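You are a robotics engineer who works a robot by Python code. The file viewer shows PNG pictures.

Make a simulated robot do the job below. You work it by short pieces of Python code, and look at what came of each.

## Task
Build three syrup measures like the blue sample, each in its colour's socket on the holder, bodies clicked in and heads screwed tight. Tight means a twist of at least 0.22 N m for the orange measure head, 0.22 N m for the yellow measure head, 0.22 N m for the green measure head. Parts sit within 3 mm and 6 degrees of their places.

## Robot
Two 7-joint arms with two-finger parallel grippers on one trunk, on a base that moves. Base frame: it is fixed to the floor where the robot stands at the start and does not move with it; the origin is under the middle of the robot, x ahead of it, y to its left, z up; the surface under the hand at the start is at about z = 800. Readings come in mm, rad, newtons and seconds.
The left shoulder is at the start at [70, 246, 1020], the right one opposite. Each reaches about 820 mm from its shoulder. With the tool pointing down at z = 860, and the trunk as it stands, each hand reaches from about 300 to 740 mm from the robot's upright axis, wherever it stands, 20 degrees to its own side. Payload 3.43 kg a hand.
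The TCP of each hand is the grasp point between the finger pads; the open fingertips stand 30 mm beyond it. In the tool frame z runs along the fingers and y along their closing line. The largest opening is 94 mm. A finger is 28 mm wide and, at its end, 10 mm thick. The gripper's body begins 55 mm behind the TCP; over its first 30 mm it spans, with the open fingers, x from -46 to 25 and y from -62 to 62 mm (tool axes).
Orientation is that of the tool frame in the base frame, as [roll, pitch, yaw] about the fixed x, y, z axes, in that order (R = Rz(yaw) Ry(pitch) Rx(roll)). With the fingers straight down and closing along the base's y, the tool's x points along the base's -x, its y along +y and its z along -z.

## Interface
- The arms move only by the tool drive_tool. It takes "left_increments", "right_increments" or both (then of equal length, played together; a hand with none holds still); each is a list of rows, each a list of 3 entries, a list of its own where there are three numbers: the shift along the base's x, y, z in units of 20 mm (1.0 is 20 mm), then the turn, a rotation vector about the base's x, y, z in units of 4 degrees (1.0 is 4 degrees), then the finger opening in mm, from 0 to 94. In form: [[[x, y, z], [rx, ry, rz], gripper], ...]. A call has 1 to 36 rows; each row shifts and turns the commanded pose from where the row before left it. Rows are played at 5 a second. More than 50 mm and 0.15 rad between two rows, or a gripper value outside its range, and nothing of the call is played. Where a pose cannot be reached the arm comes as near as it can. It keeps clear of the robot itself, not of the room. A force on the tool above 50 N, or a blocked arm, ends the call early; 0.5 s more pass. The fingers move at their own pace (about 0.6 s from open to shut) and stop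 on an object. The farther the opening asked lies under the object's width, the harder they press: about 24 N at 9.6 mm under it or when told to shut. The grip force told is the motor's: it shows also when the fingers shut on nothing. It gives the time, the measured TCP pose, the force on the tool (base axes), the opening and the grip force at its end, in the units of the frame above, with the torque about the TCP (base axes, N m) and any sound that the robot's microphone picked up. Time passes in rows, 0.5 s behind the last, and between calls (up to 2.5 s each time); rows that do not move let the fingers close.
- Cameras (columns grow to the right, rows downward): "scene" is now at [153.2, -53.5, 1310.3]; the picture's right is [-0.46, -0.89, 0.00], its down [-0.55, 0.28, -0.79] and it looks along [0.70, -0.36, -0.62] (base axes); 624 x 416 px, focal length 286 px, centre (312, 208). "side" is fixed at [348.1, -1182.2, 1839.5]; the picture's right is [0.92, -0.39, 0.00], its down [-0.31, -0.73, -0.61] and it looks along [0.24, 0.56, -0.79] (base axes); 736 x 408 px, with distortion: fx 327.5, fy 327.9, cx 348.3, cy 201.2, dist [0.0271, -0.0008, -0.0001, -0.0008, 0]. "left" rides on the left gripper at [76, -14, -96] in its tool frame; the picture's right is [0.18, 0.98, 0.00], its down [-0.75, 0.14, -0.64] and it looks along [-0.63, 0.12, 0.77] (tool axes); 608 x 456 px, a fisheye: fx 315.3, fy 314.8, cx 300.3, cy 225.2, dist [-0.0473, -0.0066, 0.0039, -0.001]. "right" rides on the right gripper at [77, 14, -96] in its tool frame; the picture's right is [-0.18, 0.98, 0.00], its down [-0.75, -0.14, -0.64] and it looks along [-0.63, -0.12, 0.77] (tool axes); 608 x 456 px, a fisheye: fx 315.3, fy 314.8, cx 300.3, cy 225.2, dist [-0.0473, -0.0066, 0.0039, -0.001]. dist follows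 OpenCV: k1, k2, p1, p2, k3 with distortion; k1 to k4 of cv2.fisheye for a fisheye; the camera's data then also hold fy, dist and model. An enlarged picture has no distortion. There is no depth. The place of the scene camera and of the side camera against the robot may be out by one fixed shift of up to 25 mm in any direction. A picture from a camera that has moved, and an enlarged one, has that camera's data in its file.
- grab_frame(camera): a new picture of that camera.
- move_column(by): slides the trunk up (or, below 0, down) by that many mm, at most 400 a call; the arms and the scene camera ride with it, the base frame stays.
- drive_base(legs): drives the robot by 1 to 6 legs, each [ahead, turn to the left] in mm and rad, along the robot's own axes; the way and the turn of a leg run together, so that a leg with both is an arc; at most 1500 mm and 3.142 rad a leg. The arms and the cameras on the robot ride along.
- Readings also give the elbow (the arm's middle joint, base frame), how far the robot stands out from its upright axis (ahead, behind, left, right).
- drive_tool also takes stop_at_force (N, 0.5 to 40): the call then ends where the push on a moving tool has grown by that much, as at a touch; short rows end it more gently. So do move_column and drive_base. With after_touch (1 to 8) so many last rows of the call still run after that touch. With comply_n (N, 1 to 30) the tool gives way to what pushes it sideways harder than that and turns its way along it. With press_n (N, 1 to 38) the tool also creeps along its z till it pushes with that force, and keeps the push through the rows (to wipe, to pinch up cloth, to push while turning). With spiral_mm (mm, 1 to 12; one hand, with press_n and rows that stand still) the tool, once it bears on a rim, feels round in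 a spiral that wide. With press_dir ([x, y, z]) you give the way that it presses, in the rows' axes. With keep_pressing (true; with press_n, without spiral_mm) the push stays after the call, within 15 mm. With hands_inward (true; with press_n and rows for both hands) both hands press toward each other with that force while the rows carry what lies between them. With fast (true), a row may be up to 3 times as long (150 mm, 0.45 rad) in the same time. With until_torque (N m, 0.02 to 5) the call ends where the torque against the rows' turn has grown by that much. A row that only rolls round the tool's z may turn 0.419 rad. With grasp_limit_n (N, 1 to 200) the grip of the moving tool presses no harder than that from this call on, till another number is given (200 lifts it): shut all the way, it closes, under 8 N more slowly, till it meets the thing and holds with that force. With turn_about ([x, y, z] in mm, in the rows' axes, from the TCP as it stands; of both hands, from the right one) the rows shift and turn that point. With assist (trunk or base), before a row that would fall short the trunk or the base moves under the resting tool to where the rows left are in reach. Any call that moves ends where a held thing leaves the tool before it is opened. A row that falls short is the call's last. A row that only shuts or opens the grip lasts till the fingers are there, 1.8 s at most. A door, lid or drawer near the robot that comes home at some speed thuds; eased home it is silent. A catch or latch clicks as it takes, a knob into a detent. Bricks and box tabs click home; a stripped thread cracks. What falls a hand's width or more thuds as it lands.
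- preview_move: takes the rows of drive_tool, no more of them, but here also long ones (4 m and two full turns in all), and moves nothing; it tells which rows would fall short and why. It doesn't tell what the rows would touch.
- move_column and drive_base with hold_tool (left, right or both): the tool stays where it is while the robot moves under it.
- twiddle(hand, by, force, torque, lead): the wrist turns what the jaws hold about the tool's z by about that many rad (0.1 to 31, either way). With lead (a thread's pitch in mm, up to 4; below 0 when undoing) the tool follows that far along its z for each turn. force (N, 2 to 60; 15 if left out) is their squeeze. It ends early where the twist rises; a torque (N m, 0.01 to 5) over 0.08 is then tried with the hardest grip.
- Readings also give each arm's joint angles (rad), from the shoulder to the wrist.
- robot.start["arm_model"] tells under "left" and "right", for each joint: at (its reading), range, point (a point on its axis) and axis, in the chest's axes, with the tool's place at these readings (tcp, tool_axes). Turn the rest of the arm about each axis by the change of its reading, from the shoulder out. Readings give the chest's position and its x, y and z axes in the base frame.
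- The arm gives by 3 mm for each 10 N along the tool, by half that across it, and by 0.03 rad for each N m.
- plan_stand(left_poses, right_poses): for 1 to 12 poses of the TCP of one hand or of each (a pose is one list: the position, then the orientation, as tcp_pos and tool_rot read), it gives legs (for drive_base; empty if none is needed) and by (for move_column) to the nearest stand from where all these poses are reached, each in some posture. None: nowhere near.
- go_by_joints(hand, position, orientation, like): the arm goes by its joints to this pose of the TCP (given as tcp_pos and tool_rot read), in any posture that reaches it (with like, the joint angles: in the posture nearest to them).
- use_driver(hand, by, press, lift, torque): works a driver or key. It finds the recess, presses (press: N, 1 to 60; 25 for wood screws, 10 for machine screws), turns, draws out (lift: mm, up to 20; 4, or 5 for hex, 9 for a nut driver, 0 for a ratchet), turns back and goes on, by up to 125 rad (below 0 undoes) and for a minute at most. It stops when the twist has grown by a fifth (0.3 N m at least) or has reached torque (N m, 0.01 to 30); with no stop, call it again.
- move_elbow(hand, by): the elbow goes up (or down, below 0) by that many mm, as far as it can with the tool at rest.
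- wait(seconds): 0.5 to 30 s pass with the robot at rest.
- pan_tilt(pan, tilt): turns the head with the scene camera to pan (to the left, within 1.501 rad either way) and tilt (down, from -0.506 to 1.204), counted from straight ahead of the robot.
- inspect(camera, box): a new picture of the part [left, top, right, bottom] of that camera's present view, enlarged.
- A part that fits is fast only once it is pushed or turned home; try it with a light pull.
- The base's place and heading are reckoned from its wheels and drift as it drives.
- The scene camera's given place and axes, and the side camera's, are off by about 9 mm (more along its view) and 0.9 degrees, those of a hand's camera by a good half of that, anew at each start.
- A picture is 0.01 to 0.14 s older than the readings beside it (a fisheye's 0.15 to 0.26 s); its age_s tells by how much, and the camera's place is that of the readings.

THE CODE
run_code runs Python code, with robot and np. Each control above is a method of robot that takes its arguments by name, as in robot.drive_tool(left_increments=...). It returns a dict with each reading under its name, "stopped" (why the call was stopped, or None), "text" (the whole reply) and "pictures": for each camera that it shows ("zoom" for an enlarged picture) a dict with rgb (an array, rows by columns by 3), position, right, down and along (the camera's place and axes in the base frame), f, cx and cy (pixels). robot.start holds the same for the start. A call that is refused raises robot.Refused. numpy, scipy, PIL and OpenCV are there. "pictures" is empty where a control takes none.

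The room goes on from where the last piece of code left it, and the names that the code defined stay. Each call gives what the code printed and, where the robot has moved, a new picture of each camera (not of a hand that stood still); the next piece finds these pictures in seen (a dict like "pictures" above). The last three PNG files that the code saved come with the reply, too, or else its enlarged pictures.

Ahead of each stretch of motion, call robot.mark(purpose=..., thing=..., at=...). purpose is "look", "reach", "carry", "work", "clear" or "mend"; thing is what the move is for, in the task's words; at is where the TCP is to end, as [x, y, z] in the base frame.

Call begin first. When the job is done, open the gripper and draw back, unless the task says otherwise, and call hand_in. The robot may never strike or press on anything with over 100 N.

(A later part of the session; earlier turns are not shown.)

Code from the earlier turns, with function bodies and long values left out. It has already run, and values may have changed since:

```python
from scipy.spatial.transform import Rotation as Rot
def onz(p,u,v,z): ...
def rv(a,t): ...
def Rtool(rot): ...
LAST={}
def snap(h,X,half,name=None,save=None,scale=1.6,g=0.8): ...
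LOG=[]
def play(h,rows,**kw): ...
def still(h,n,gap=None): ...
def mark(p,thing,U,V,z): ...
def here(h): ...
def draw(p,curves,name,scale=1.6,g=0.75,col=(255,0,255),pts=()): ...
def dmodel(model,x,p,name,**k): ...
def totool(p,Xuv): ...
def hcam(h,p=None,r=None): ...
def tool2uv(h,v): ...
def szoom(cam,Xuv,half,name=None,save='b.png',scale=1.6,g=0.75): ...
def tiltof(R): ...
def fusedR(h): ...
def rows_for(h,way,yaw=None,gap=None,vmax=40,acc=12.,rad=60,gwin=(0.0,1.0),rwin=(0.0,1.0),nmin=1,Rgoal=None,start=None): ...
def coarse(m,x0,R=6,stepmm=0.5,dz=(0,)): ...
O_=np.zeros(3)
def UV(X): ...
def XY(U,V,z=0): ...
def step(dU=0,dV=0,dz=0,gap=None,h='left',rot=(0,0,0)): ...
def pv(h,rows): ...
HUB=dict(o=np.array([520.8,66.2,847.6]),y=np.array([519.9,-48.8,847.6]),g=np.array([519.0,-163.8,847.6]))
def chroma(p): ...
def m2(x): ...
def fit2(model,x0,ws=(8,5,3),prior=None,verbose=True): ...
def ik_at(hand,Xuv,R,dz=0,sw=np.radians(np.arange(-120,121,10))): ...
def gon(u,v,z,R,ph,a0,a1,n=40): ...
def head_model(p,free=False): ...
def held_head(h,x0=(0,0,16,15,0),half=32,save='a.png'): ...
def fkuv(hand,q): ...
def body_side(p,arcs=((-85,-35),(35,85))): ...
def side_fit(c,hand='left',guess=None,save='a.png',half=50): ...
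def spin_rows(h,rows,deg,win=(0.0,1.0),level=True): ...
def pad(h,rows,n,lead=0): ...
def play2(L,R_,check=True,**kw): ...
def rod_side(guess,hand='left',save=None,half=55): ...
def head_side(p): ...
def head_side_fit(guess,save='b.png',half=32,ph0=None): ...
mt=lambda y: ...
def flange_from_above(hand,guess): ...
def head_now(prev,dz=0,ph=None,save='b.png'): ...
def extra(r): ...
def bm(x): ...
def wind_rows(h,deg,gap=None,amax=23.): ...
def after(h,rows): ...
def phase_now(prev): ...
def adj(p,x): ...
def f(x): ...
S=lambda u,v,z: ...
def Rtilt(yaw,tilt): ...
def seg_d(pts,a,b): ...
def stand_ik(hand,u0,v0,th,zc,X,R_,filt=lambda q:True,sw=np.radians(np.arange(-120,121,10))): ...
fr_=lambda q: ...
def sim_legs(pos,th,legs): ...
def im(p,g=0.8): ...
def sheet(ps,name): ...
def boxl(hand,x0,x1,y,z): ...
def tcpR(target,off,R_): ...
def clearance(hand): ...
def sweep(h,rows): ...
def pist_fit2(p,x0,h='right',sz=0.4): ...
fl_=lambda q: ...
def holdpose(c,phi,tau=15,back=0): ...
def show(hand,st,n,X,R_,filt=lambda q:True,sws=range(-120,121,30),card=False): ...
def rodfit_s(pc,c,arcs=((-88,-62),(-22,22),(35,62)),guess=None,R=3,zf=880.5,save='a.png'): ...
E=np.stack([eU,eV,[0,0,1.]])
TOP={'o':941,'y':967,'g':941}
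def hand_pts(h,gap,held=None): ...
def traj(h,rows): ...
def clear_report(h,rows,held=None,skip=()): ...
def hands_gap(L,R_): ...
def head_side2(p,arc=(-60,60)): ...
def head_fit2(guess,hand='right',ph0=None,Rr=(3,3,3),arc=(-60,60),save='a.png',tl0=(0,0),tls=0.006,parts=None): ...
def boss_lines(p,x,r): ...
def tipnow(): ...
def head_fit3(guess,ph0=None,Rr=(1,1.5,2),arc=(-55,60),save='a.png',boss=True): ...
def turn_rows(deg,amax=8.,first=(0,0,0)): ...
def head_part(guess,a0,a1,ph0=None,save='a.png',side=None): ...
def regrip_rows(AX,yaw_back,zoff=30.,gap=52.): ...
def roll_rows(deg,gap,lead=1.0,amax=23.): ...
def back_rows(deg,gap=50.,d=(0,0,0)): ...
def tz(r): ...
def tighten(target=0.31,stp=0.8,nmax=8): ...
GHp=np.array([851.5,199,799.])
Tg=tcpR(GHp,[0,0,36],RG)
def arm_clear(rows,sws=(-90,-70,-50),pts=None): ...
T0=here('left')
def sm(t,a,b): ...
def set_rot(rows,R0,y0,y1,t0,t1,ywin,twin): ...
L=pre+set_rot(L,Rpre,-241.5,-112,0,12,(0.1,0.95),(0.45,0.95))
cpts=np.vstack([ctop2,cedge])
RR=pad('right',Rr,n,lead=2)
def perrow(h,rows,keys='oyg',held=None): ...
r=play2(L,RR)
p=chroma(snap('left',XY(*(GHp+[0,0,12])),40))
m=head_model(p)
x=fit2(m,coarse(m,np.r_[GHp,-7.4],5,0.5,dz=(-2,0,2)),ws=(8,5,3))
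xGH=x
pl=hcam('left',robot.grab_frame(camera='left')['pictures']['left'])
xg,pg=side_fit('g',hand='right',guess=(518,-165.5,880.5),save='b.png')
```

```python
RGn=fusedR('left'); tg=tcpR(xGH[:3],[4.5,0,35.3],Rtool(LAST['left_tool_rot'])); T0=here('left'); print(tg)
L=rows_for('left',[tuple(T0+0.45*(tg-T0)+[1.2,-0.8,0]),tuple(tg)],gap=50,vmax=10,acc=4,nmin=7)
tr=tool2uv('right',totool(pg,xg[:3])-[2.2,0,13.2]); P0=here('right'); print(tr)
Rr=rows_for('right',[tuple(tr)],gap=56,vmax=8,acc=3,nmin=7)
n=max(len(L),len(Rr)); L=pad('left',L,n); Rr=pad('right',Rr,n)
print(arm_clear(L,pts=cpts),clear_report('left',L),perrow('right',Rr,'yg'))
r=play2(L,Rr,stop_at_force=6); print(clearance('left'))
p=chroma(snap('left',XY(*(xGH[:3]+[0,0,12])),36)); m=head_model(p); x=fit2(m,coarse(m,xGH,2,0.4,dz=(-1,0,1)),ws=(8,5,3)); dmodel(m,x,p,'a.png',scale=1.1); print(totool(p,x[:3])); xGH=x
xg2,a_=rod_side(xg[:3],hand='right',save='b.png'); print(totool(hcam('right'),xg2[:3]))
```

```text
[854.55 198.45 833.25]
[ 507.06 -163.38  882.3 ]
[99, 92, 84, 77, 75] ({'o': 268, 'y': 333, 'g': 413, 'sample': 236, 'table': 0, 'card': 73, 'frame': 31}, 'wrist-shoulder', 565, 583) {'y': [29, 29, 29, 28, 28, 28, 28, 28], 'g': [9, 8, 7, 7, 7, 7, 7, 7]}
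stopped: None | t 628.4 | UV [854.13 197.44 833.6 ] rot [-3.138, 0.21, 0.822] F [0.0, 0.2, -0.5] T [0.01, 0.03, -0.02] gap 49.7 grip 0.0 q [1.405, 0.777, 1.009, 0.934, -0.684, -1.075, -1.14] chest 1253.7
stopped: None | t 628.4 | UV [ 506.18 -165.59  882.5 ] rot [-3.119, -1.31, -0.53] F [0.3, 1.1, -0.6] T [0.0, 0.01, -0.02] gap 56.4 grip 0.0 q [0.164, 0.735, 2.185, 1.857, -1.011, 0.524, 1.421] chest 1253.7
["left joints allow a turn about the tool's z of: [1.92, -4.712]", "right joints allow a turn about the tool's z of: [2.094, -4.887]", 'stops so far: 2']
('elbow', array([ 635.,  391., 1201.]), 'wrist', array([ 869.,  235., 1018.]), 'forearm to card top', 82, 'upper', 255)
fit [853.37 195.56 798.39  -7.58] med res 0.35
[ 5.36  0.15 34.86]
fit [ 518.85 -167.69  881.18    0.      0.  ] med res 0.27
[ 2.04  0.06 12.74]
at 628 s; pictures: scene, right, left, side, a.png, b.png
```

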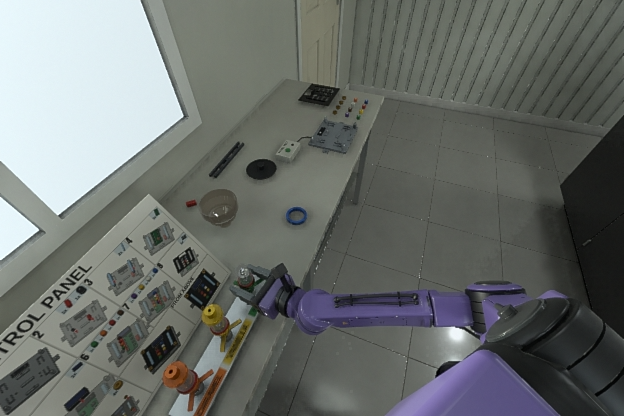

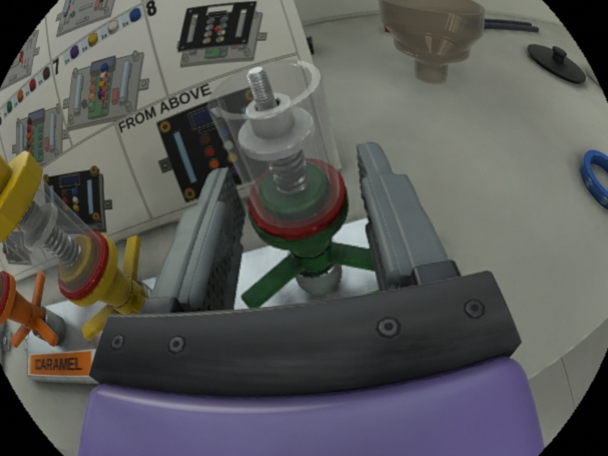

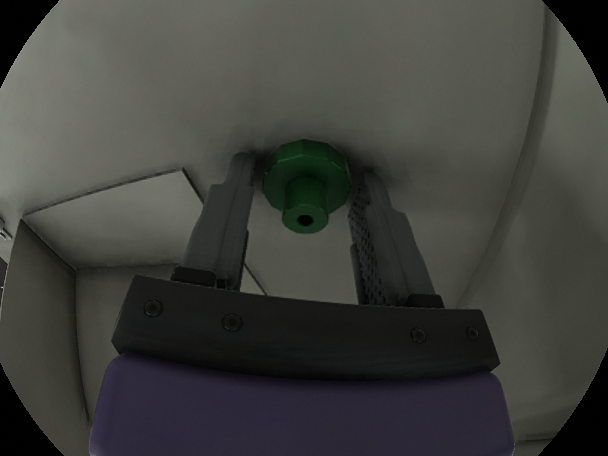

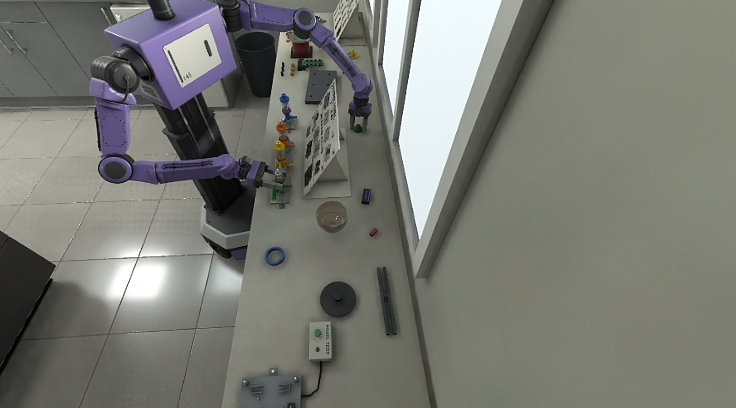

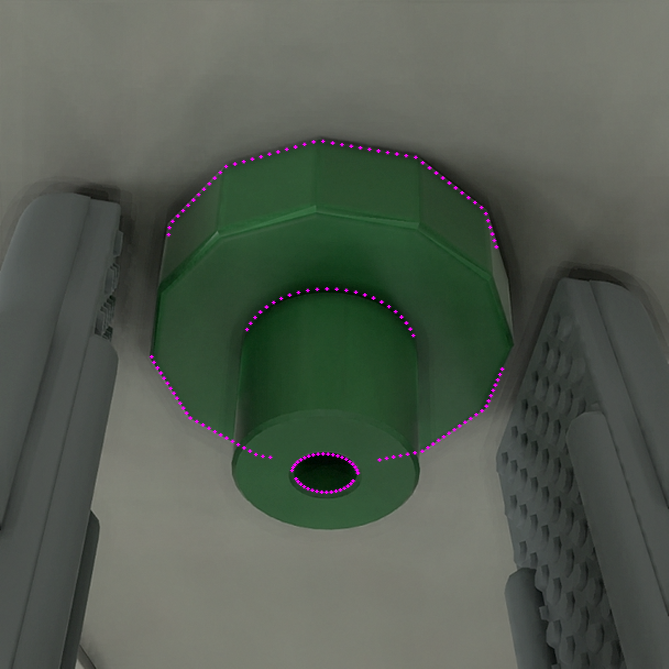

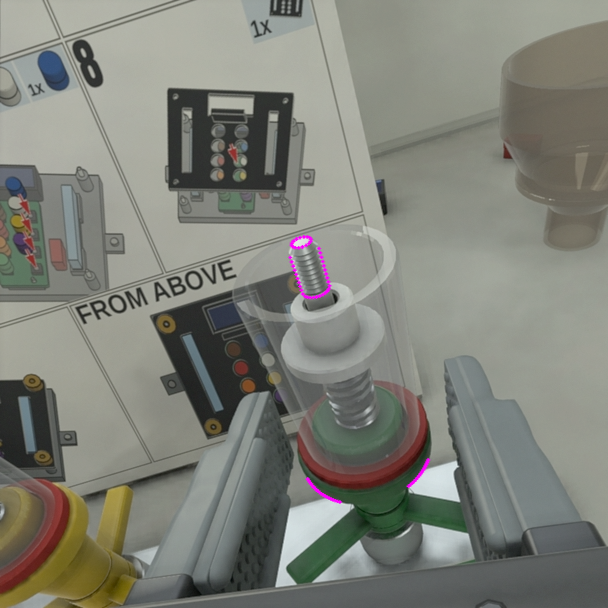

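```python
r=play2([step(gap=g) for g in (45,41,37,33,33)],[step(gap=g,h='right') for g in (51,46,42,37,33)],check=False)
p=chroma(snap('left',XY(*(xGH[:3]+[0,0,12])),36)); m0=head_model(p); m=lambda x:[m0(x)[i] for i in (0,3,4,5)]
x=fit2(m,coarse(m,xGH,1.5,0.3,dz=(-0.6,0,0.6)),ws=(6,4,3),prior=lambda x:[(totool(p,x[:3])[2]-34.8)/0.2]); dmodel(m,x,p,'a.png',scale=1.1)
HOFF=totool(p,x[:3]); RC0=fusedR('left'); HAX=RC0.T@np.array([0,0,1.]); print(HOFF,HAX,tiltof(Rot.from_matrix(RC0)))
xr,a_=rod_side(xg2[:3],hand='right',save='b.png'); print(totool(hcam('right'),xr[:3]))
for dy in (90,105,120,135):
    RC=rv([0,0,1],np.radians(dy))@RC0; tg=tcpR(xr[:3]+[0,0,60.1+10],HOFF,RC)
    print(dy,tg,[(s[0],s[1].round(2).tolist(),s[2].round().tolist()) for s in ik_at('left',tg,RC,sw=np.radians([-70,-50])) if s[1][5]<0])
```

```text
stopped: None | t 630.0 | UV [854.45 197.45 833.3 ] rot [-3.138, 0.21, 0.824] F [0.0, -0.8, 1.1] T [0.02, 0.0, 0.01] gap 40.0 grip 16.3 q [1.403, 0.773, 1.011, 0.93, -0.682, -1.077, -1.141] chest 1253.7
stopped: None | t 630.0 | UV [ 506.53 -165.67  882.6 ] rot [-3.119, -1.309, -0.53] F [-0.3, -0.2, 0.3] T [0.01, -0.02, 0.0] gap 40.2 grip 18.0 q [0.168, 0.735, 2.183, 1.857, -1.005, 0.524, 1.417] chest 1253.7
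["left joints allow a turn about the tool's z of: [1.92, -4.712]", "right joints allow a turn about the tool's z of: [2.094, -4.887]", 'stops so far: 2']
fit [853.73 195.48 798.41  -7.69] med res 0.61
[ 5.22  0.23 34.56] [-0.21 -0.   -0.98] [  -4.72  -10.99 -112.93]
fit [ 518.92 -167.58  881.55    0.      0.  ] med res 0.16
[ 2.23 -0.09 12.38]
90 [ 516.91 -166.93  986.54] [(-70, [1.67, -0.08, 1.21, 1.27, -1.16, -1.48, 2.0], [557.0, 160.0, 1271.0]), (-50, [1.87, -0.18, 0.96, 1.27, -0.94, -1.24, 1.89], [532.0, 146.0, 1319.0])]
105 [ 516.81 -167.48  986.54] [(-70, [1.66, -0.12, 1.21, 1.21, -1.11, -1.55, 2.26], [549.0, 152.0, 1268.0]), (-50, [1.85, -0.21, 0.97, 1.21, -0.89, -1.32, 2.15], [525.0, 139.0, 1314.0])]
120 [ 516.85 -168.03  986.54] [(-70, [1.65, -0.16, 1.21, 1.14, -1.05, -1.62, 2.52], [540.0, 144.0, 1265.0]), (-50, [1.83, -0.25, 0.96, 1.14, -0.83, -1.4, 2.4], [518.0, 132.0, 1308.0])]
135 [ 517.04 -168.55  986.54] [(-70, [1.63, -0.2, 1.21, 1.06, -0.99, -1.69, 2.76], [532.0, 136.0, 1261.0]), (-50, [1.81, -0.28, 0.96, 1.06, -0.75, -1.48, 2.63], [511.0, 126.0, 1300.0])]
at 630 s; pictures: scene, right, left, side, a.png, b.png
```

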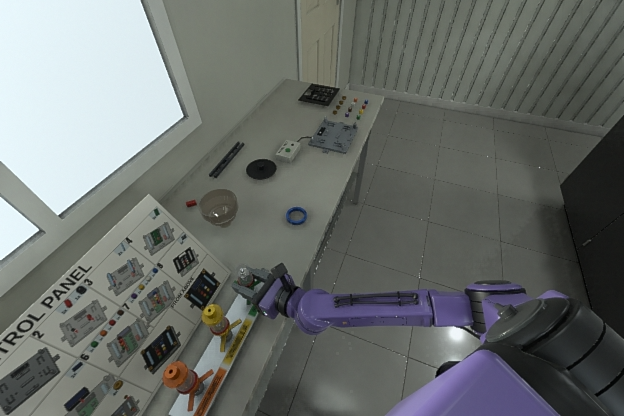

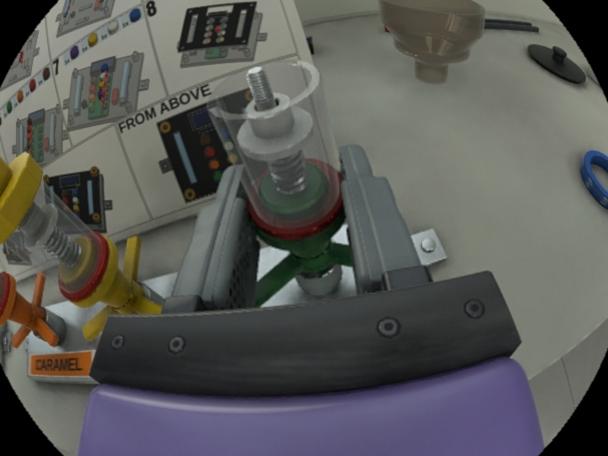

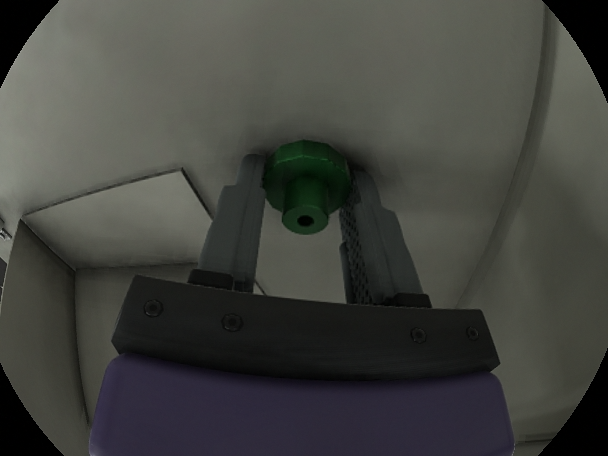

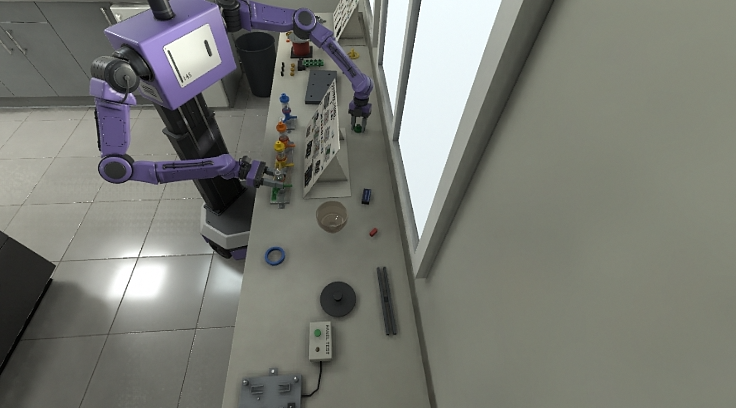

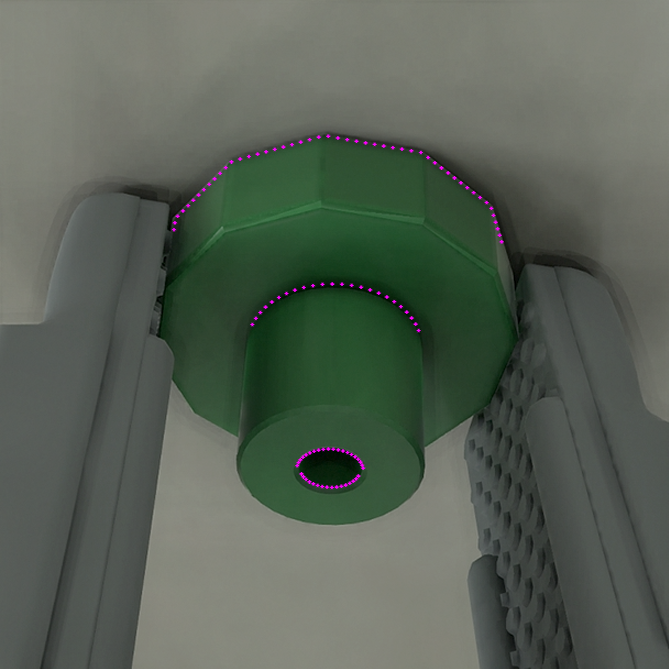

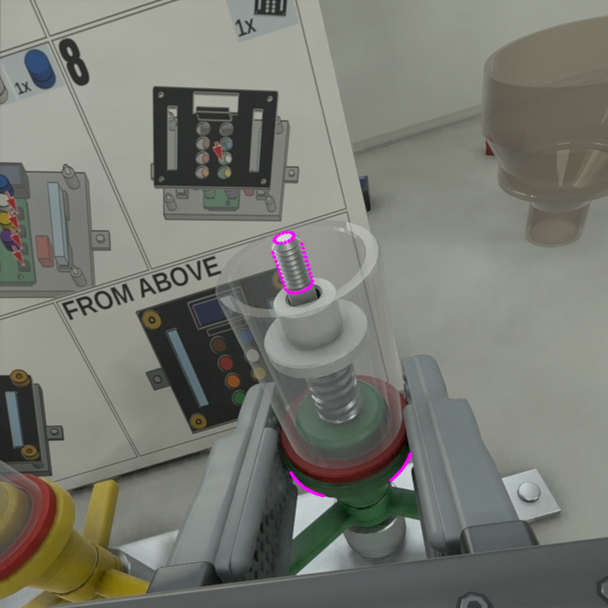

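```python
RC=rv([0,0,1],np.radians(105))@RC0; tg=tcpR(xr[:3]+[0,0,60.1+9],HOFF,RC); T0=here('left')
way=[tuple(T0+[3,14,52]),(848,305,950),(735,345,1020),(585,190,1055),(528,-60,1055),tuple(tg+[1,6,48]),tuple(tg)]
rows=rows_for('left',way,vmax=44,acc=9,rad=65); rows=spin_rows('left',rows,105,win=(0.2,0.85))
print(len(rows),pv('left',rows),clear_report('left',rows,held=(27,37)),hands_gap(rows,still('right',len(rows))))
print(arm_clear(rows,pts=cpts)); print(perrow('left',rows,held=(27,37)))
```

```text
25 every row is in reach ({'o': 46, 'y': 42, 'g': 3, 'sample': 73, 'table': 0, 'card': 45, 'frame': 32}, 'wrist-shoulder', 266, 583) 40
[77, 96, 145, 179, 203, 207, 239, 262, 244, 229, 242, 253, 250, 250]
{'o': [269, 275, 285, 295, 310, 319, 315, 306, 282, 244, 203, 164, 126, 91, 62, 48, 46, 53, 77, 110, 145, 170, 176, 171, 169], 'y': [335, 340, 347, 361, 382, 397, 399, 393, 376, 343, 304, 265, 226, 186, 147, 109, 74, 52, 45, 42, 47, 60, 66, 64, 64], 'g': [414, 420, 428, 444, 469, 487, 493, 491, 476, 447, 412, 378, 341, 302, 261, 221, 182, 144, 109, 80, 60, 44, 24, 9, 3]}
at 630 s; pictures: scene, side
```

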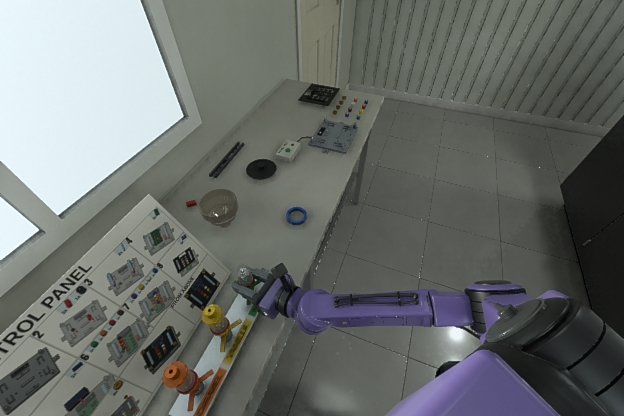

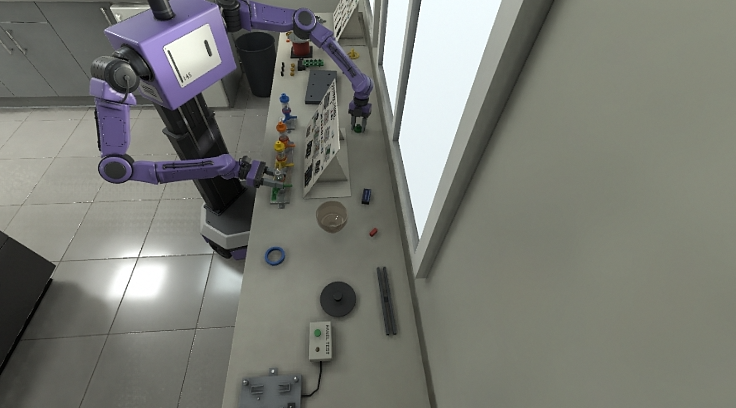

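```python
mark('carry','green measure head',*tcpR(xr[:3]+[0,0,58.8],HOFF,RC))
r=play('left',rows); print(clearance('left'),tiltof(Rot.from_matrix(fusedR('left'))),'head axis',(fusedR('left')@HAX)@E.T)
xr2,a_=rod_side(xr[:3],hand='right',save='b.png'); TIPT=totool(hcam('right'),xr2[:3]+[0,0,60.1]); print(TIPT)
xh=head_fit3(tool2uv('left',HOFF)+[0,0,1],Rr=(2,3,3),arc=(-55,55))
```

```text
stopped: None | t 635.6 | UV [ 517.61 -167.19  985.4 ] rot [3.14, 0.214, 2.654] F [-0.5, -0.5, 0.0] T [0.01, -0.01, 0.0] gap 40.0 grip 16.3 q [1.709, -0.14, 1.14, 1.215, -1.059, -1.485, 2.239] chest 1254.2
    ["left joints allow a turn about the tool's z of: [5.236, -0.873]", 'stops so far: 2']
('elbow', array([ 544.,  148., 1281.]), 'wrist', array([ 476., -162., 1170.]), 'forearm to card top', 289, 'upper', 303) [12.01 -1.54 -8.06] head axis [-0. -0.  1.]
fit [ 518.5  -167.85  881.98    0.      0.  ] med res 0.23
[60.91 -0.46 -3.52]
fit [ 517.08 -167.37  952.84    8.14   -0.02    0.  ] med res 0.20
head-tip [-1.42  0.48 10.76] phase 8.1 tilt deg [-0.87  0.06]
at 636 s; pictures: scene, left, side, b.png, a.png
```

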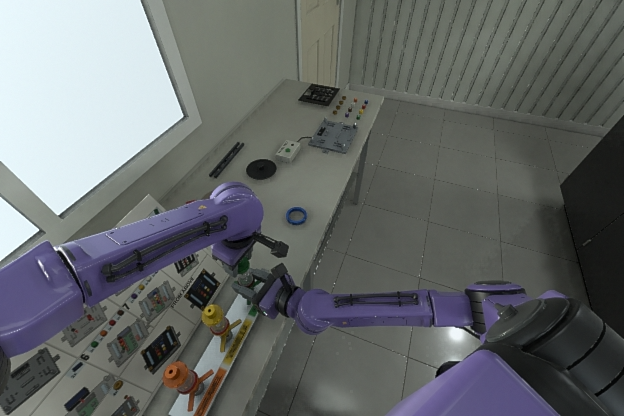

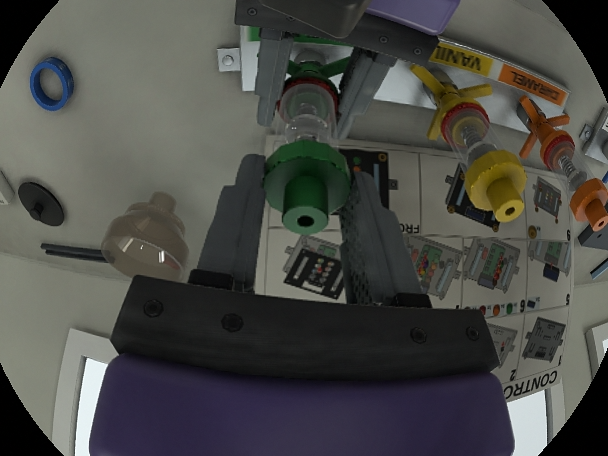

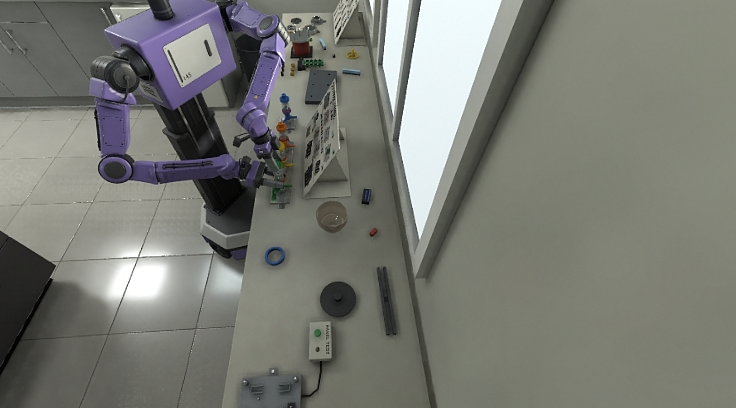

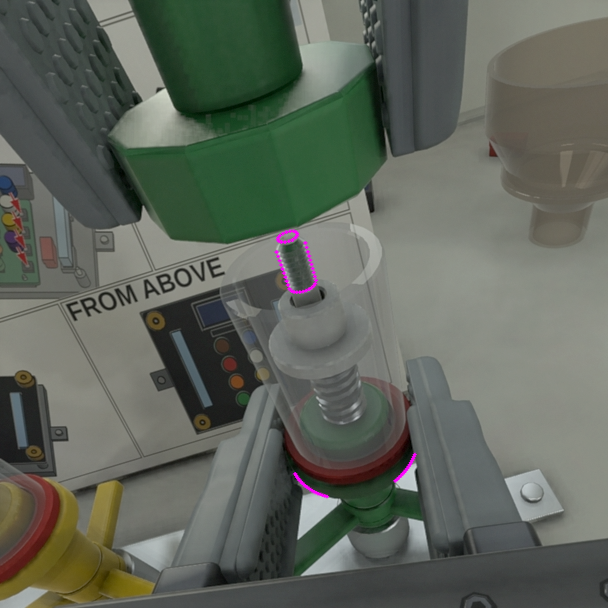

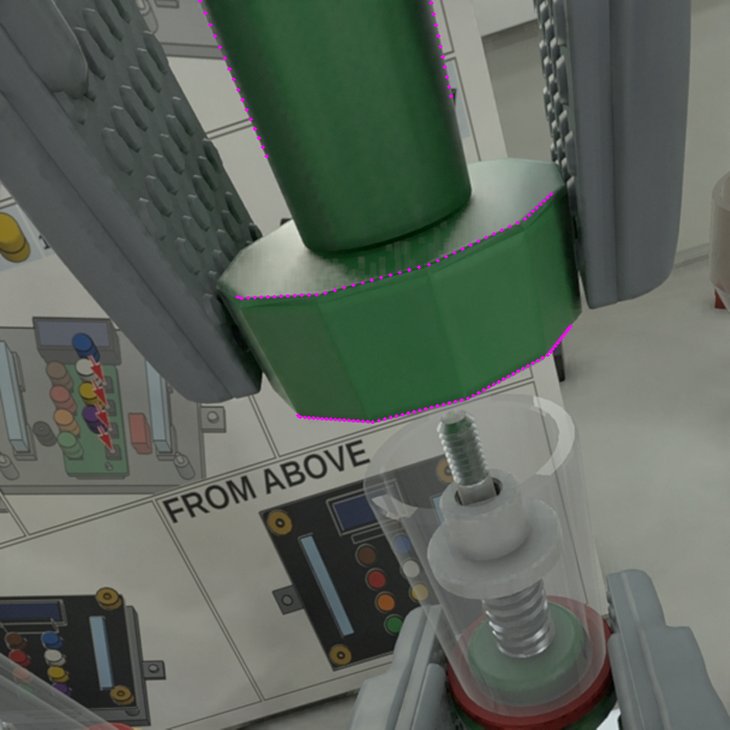

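```python
r_=LOG[-2]; TIPT=Rtool(r_['right_tool_rot']).T@(XY(*(xr[:3]+[0,0,60.1]))-np.array(r_['right_tcp_pos'])); print(TIPT, xh[:3]-tipnow())
t=tipnow(); p=snap('right',XY(*(t-[0,0,6])),16); mb=body_side(p); draw(p,[c for _,c in mb(t-[0,0,60.1])[2:]],'b.png',scale=1.2);
```

```text
[60.28 -0.44 -3.17] [-1.59  0.52 11.46]
at 636 s; pictures: b.png
```

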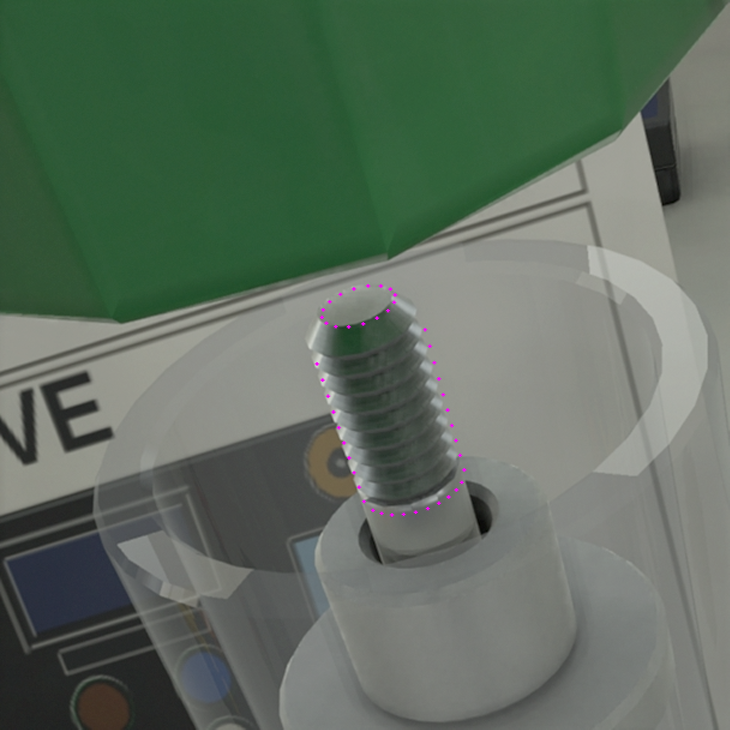

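```python
r=play('left',[step(0.4,-0.3,-2.5),step(0.4,-0.3,-3.5),step(0,0,-2.5),step(0,0,-1.5)]+[step(0,0,-0.8)]*8,stop_at_force=3.5); print(r['right_ft_force'])
xh=head_fit3(tipnow()+[-0.8,0,-0.5],ph0=8.,arc=(-55,55))
```

```text
stopped: stopped in row 11 (left hand): the force on the tool changed by as much as was asked; the commanded pose now lies on the row's line, as far along as the tool got | t 638.4 | UV [ 517.22 -167.86  973.4 ] rot [3.138, 0.212, 2.654] F [0.6, 0.3, 1.0] T [0.03, 0.02, 0.02] gap 40.0 grip 15.7 q [1.691, -0.152, 1.121, 1.197, -1.072, -1.459, 2.227] chest 1254.2
    ["left joints allow a turn about the tool's z of: [5.236, -0.873]", 'stops so far: 2', "stopped in row 11 (left hand): the force on the tool changed by as much as was asked; the commanded pose now lies on the row's line, as far along as the tool got"]
[0.2, 0.4, -1.1]
fit [ 517.74 -168.01  940.83    7.96   -0.     -0.  ] med res 0.27
head-tip [-0.97 -0.04 -0.55] phase 8.0 tilt deg [-0.13 -0.25]
at 638 s; pictures: scene, left, side, a.png
```

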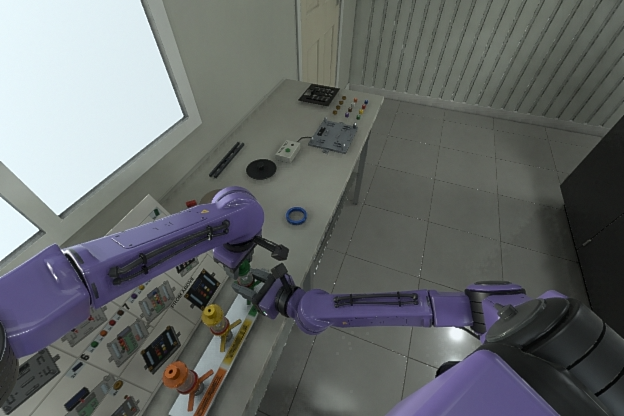

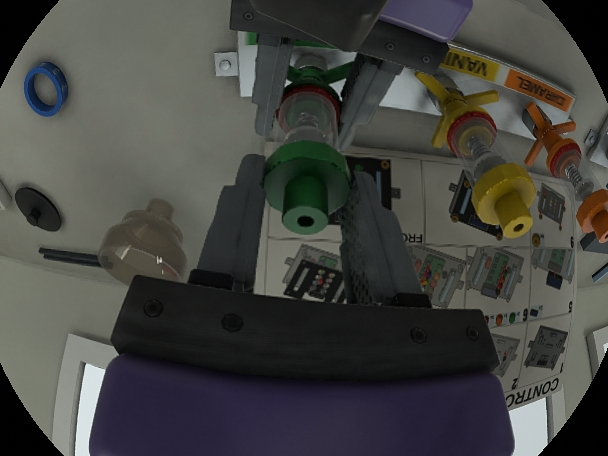

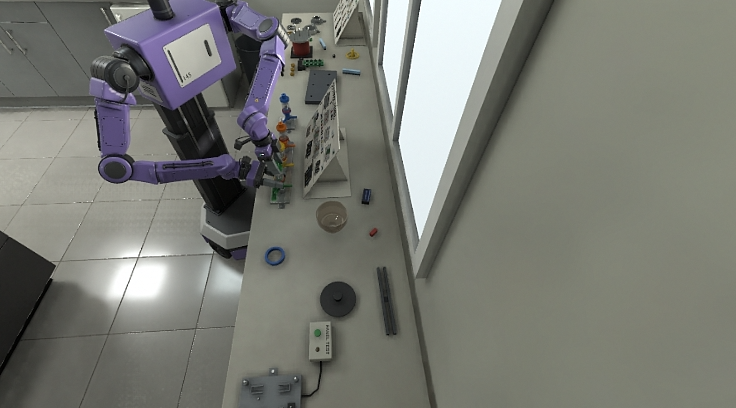

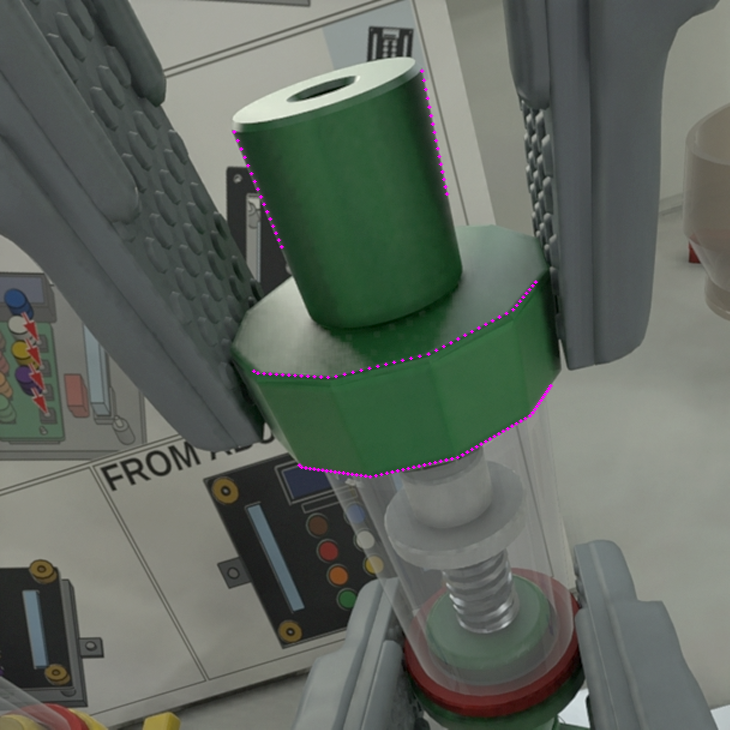

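```python
mark('work','green measure head',*(here('left')-[0,0,8]))
piv=fusedR('left')@HOFF; print(piv)
rows=turn_rows(-180); hg=hands_gap(rows,still('right',len(rows))); print(pv('left',rows),hg,clear_report('left',rows,skip=('g',))); assert hg>15
r=play('left',rows,press_n=4,press_dir=[0,0,-1],turn_about=[float(a) for a in piv],until_torque=0.2); print(r['right_ft_force'],r['right_torque'],tiltof(Rot.from_matrix(fusedR('left'))))
xh=head_fit3(tipnow()+[-0.9,0,-1.0],ph0=8.,arc=(-55,55))
```

```text
[  2.07  -0.7  -34.89]
every row is in reach 24 ({'o': 115, 'y': 62, 'sample': 298, 'table': 140, 'card': 87, 'frame': 315}, 'wrist-shoulder', 526, 583)
stopped: None | t 643.7 | UV [ 520.59 -167.49  972.6 ] rot [3.137, 0.212, -0.487] F [-1.3, -0.1, 2.6] T [0.15, 0.12, 0.01] gap 40.0 grip 15.4 q [1.447, -0.084, 1.438, 0.939, -0.867, -1.7, -1.159] chest 1254.2
    ["left joints allow a turn about the tool's z of: [1.92, -4.538]", 'stops so far: 2']
[2.4, 1.2, -1.0] [-0.05, 0.03, 0.02] [-11.94   1.44 171.98]
fit [ 519.24 -165.39  940.26    9.81   -0.     -0.01] med res 0.24
head-tip [-0.79  0.19 -0.62] phase 9.8 tilt deg [-0.24 -0.3 ]
at 644 s; pictures: scene, left, side, a.png
```

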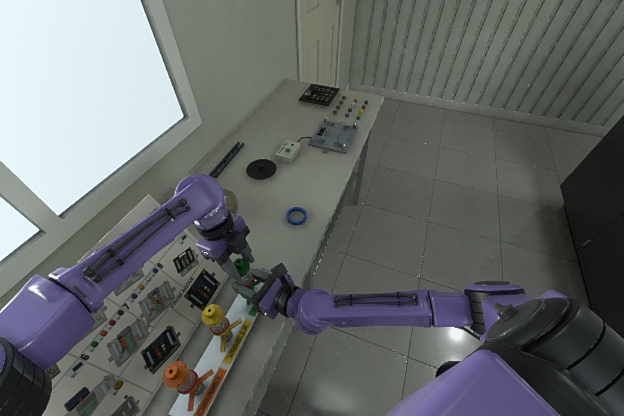

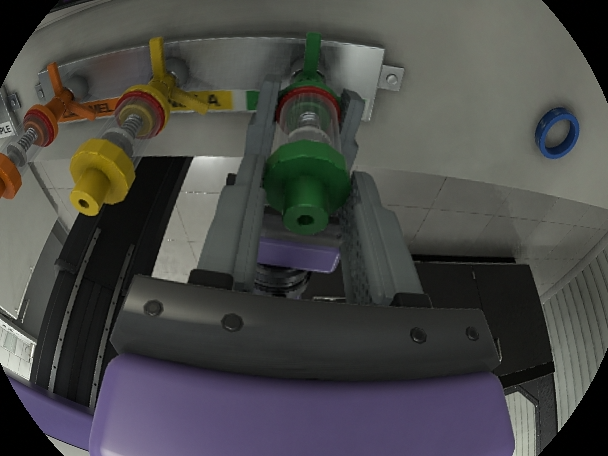

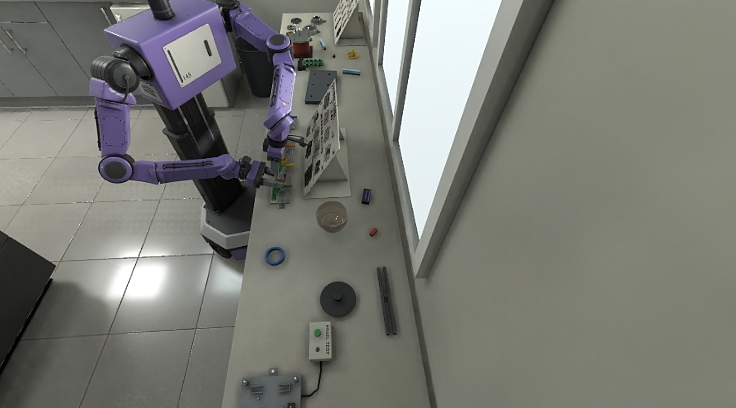

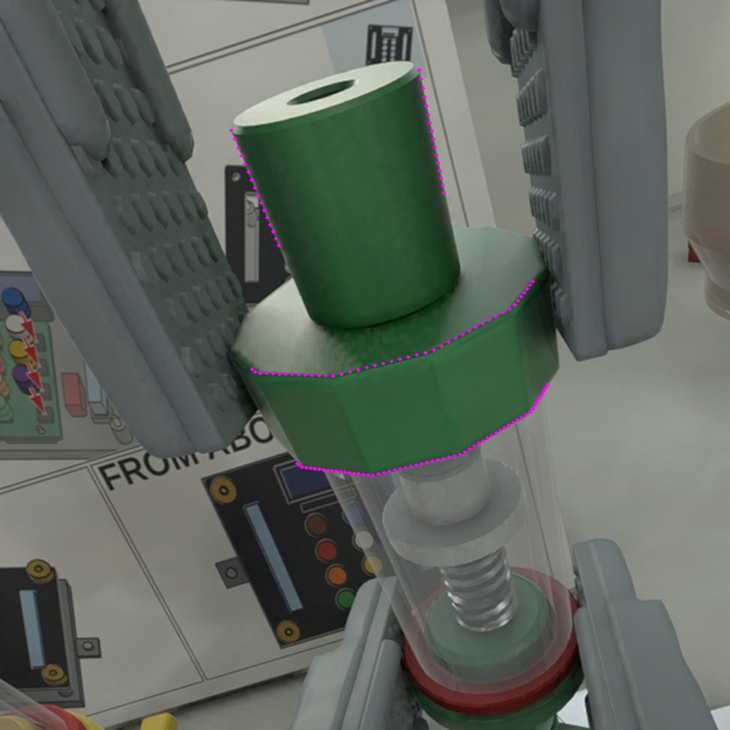

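```python
r=play('left',[step(-0.3,-0.2,1.0),step(-0.2,-0.2,1.0),step(0,0,0.8)]+still('left',2)); print(r['right_ft_force'])
xh=head_fit3(tipnow()+[-0.9,0,-0.3],ph0=9.,arc=(-55,55))
```

```text
stopped: None | t 644.8 | UV [ 520.88 -167.71  972.8 ] rot [3.14, 0.216, -0.486] F [-1.1, -0.3, -2.1] T [0.08, 0.08, 0.03] gap 40.0 grip 16.1 q [1.447, -0.084, 1.438, 0.935, -0.862, -1.7, -1.161] chest 1254.2
    ["left joints allow a turn about the tool's z of: [1.92, -4.538]", 'stops so far: 2']
[1.7, 0.5, 1.0]
fit [ 519.47 -165.63  940.4     8.98   -0.     -0.01] med res 0.22
head-tip [-0.61  0.16 -0.56] phase 9.0 tilt deg [-0.   -0.38]
at 645 s; pictures: scene, side, a.png
```

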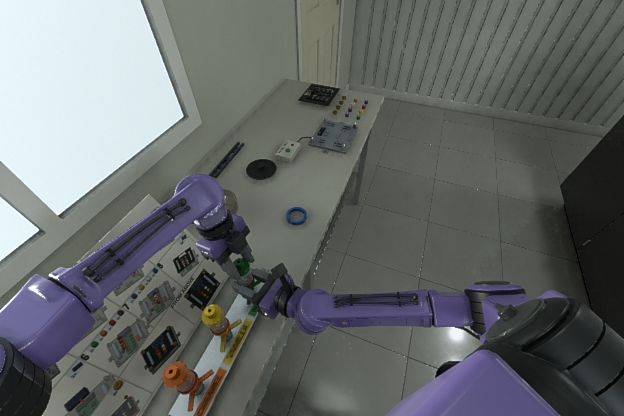

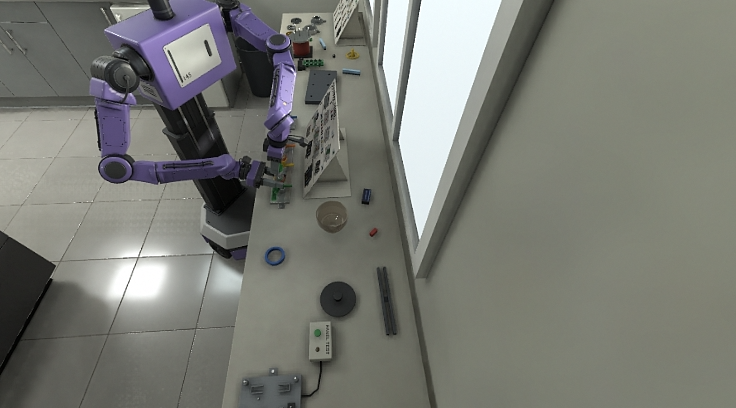

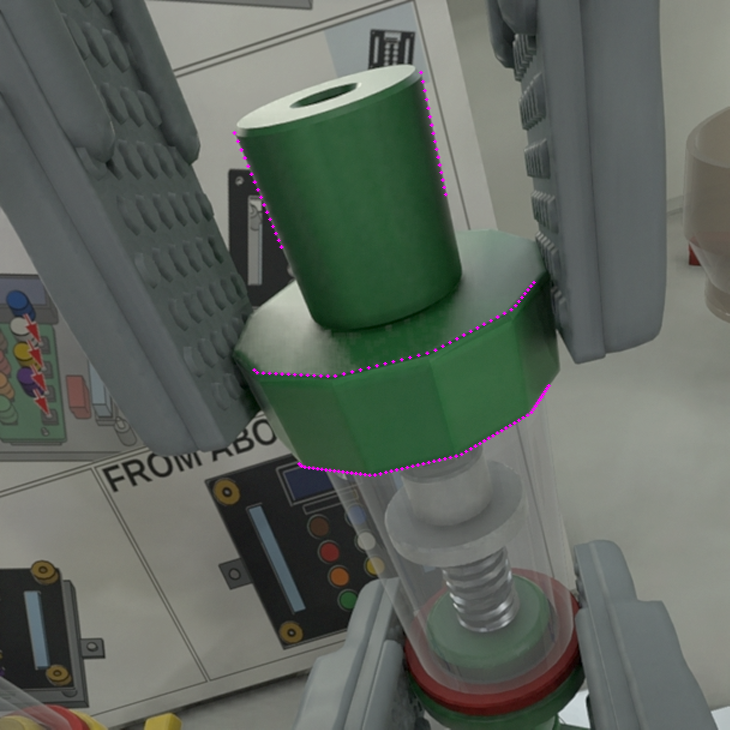

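```python
cs=[UV(np.array(l['left_tcp_pos'])+Rtool(l['left_tool_rot'])@HOFF) for l in LOG[-3:]]; print(np.array(cs))
AX=(cs[0]+(cs[1]+cs[2])/2)/2; AX[2]=np.mean([c[2] for c in cs[-2:]]); print(AX)
Rn=fusedR('left'); zt=Rn[:,2]; w=np.cross(zt,[0,0,-1.]); w=np.degrees(np.arcsin(np.linalg.norm(w)))*w/np.linalg.norm(w)
d=AX+[0,0,30]-here('left')-[0,0,-0.7]
rows=[step(0,0,-0.7,gap=45),step(gap=52)]
Rs=[Rn]+[rv([0,0,1],np.radians(y))@Rot.from_rotvec(np.radians(w*f)).as_matrix()@Rn for y,f in ((2,1/3),(8,2/3),(15,1.))]
for i in range(3): rows.append(step(*(d/3),gap=52,rot=tuple(np.degrees(Rot.from_matrix(Rs[i+1]@Rs[i].T).as_rotvec()))))
rows+=wind_rows('left',210-15,gap=52)
print(pv('left',rows),hands_gap(rows,still('right',len(rows))),tiltof(Rot.from_matrix(after('left',rows))))
r=play('left',rows)
xx=held_head('left',x0=(0,0,0,None,0),half=36); print(xx, tiltof(Rot.from_matrix(fusedR('left'))))
xh=head_fit3(tipnow()+[-0.9,0,-1],save='b.png',arc=(-55,55))
```

```text
[[ 519.41 -167.82  938.51]
 [ 518.39 -167.57  937.71]
 [ 518.56 -167.67  937.92]]
[ 518.94 -167.72  937.82]
every row is in reach 24 [ 0.   -0.   22.07]
stopped: None | t 649.0 | UV [ 519.23 -167.56  969.6 ] rot [3.139, -0.003, -3.1] F [-0.6, 0.2, -0.3] T [-0.03, 0.02, -0.01] gap 52.2 grip 0.0 q [1.857, -0.276, 0.785, 1.077, -0.478, -1.208, 2.34] chest 1257.5
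    ["left joints allow a turn about the tool's z of: [5.76, -0.698]", 'stops so far: 2']
fit [-0.19  0.94  1.06 15.01 -0.01] med res 0.51
[-0.19  0.94  1.06 15.01 -0.01] [-0.26  0.09 22.22]
fit [ 518.63 -165.72  940.36    8.4    -0.01   -0.  ] med res 0.26
head-tip [-1.05  0.15 -0.51] phase 8.4 tilt deg [-0.52 -0.27]
at 649 s; pictures: scene, left, side, a.png, b.png
```

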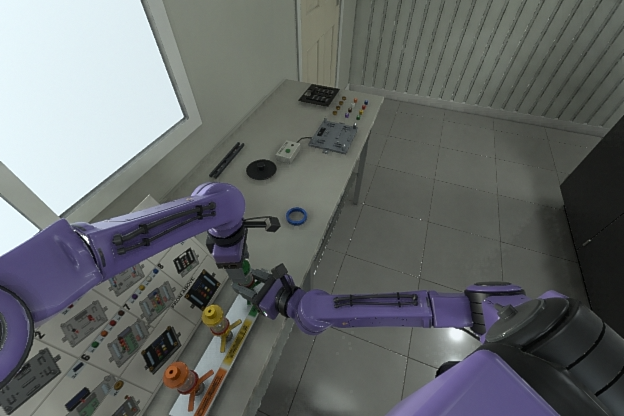

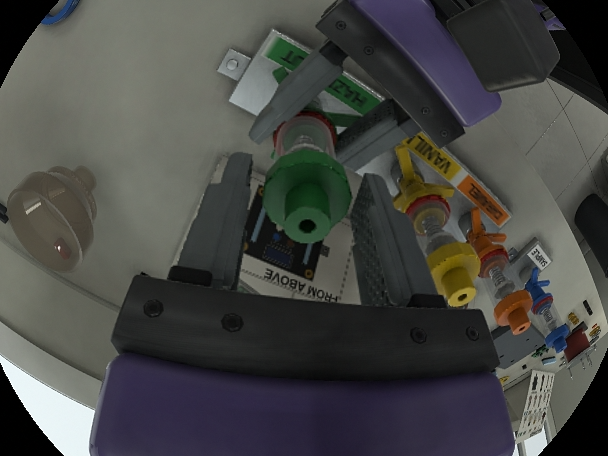

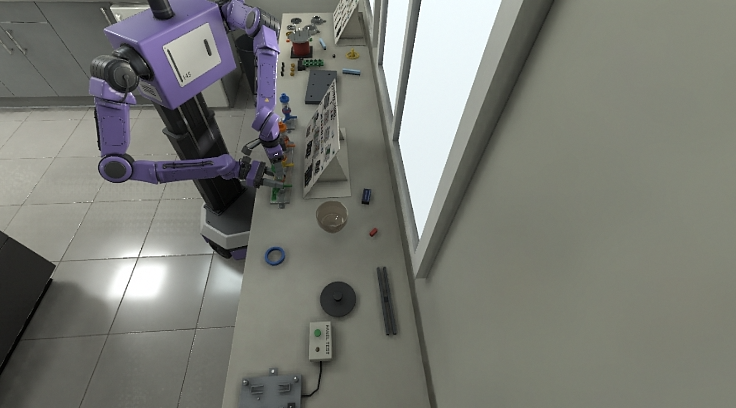

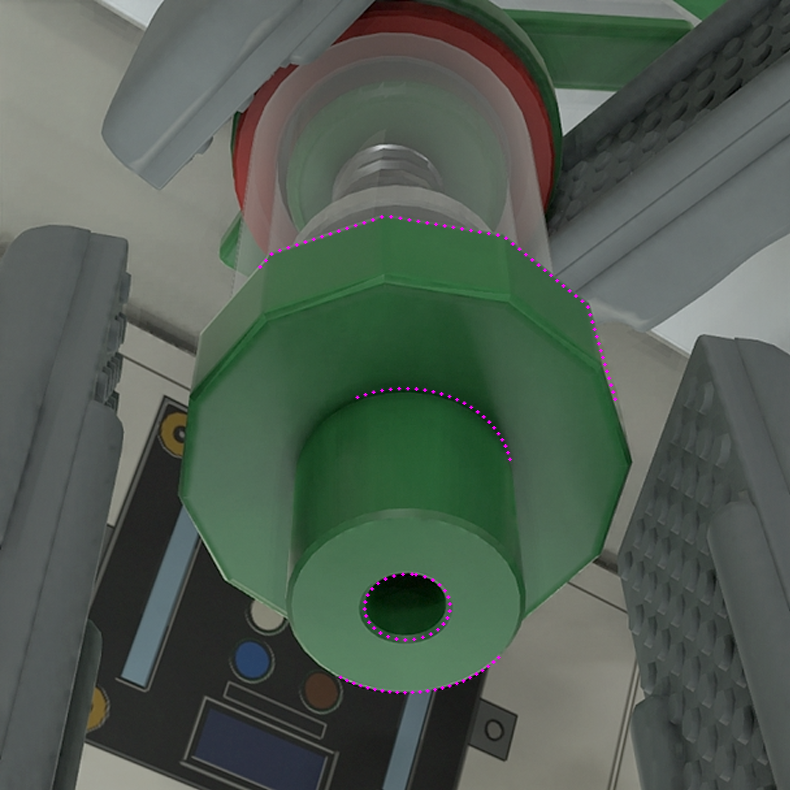

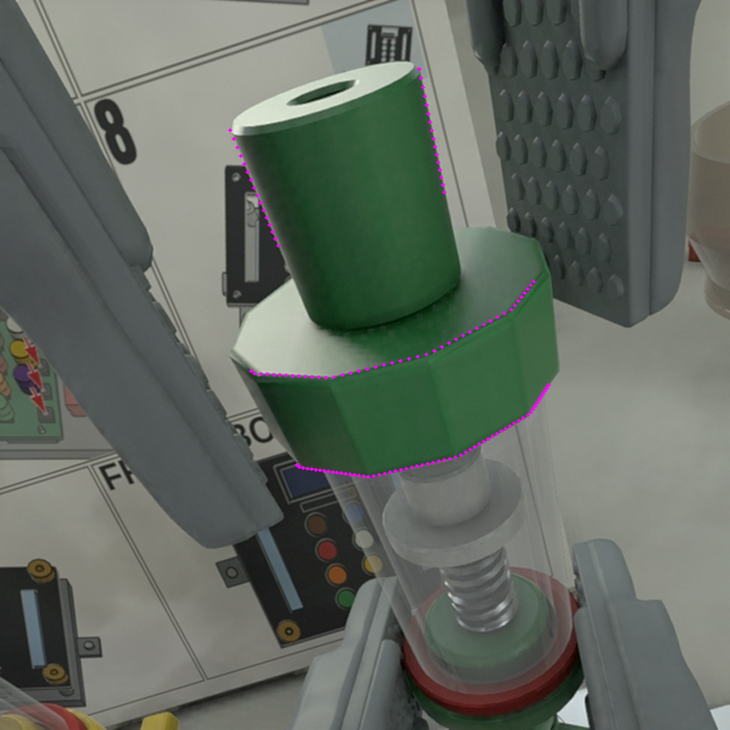

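```python
d=tool2uv('left',[-0.1,0.7,0])-here('left')
rows=[step(d[0],d[1],-1.2,gap=45),step(gap=40),step(gap=35),step(gap=35)]+roll_rows(-315,35,lead=1.0)
t=pv('left',rows); print(t); assert 'every row' in t
r=play('left',rows,until_torque=0.15); print(r['right_ft_force'],r['right_torque'],tiltof(Rot.from_matrix(fusedR('left'))))
rows=back_rows(330); t=pv('left',rows); print(t); assert 'every row' in t and r['stopped'] is None
p=snap('right',XY(*tipnow()),40,save='b.png',scale=1.1)
```

```text
every row is in reach
stopped: None | t 653.4 | UV [ 519.  -166.9  968.1] rot [3.141, -0.005, -2.321] F [-1.9, 0.6, 2.7] T [0.04, 0.2, 0.03] gap 40.0 grip 11.2 q [1.37, -0.058, 1.545, 1.093, -1.197, -1.761, -2.803] chest 1256.5
    ["left joints allow a turn about the tool's z of: [0.175, -6.283]", 'stops so far: 2']
[1.5, -0.2, -1.2] [-0.01, -0.01, -0.02] [-0.2  -0.25 66.91]
every row is in reach
at 653 s; pictures: scene, left, side, b.png
```

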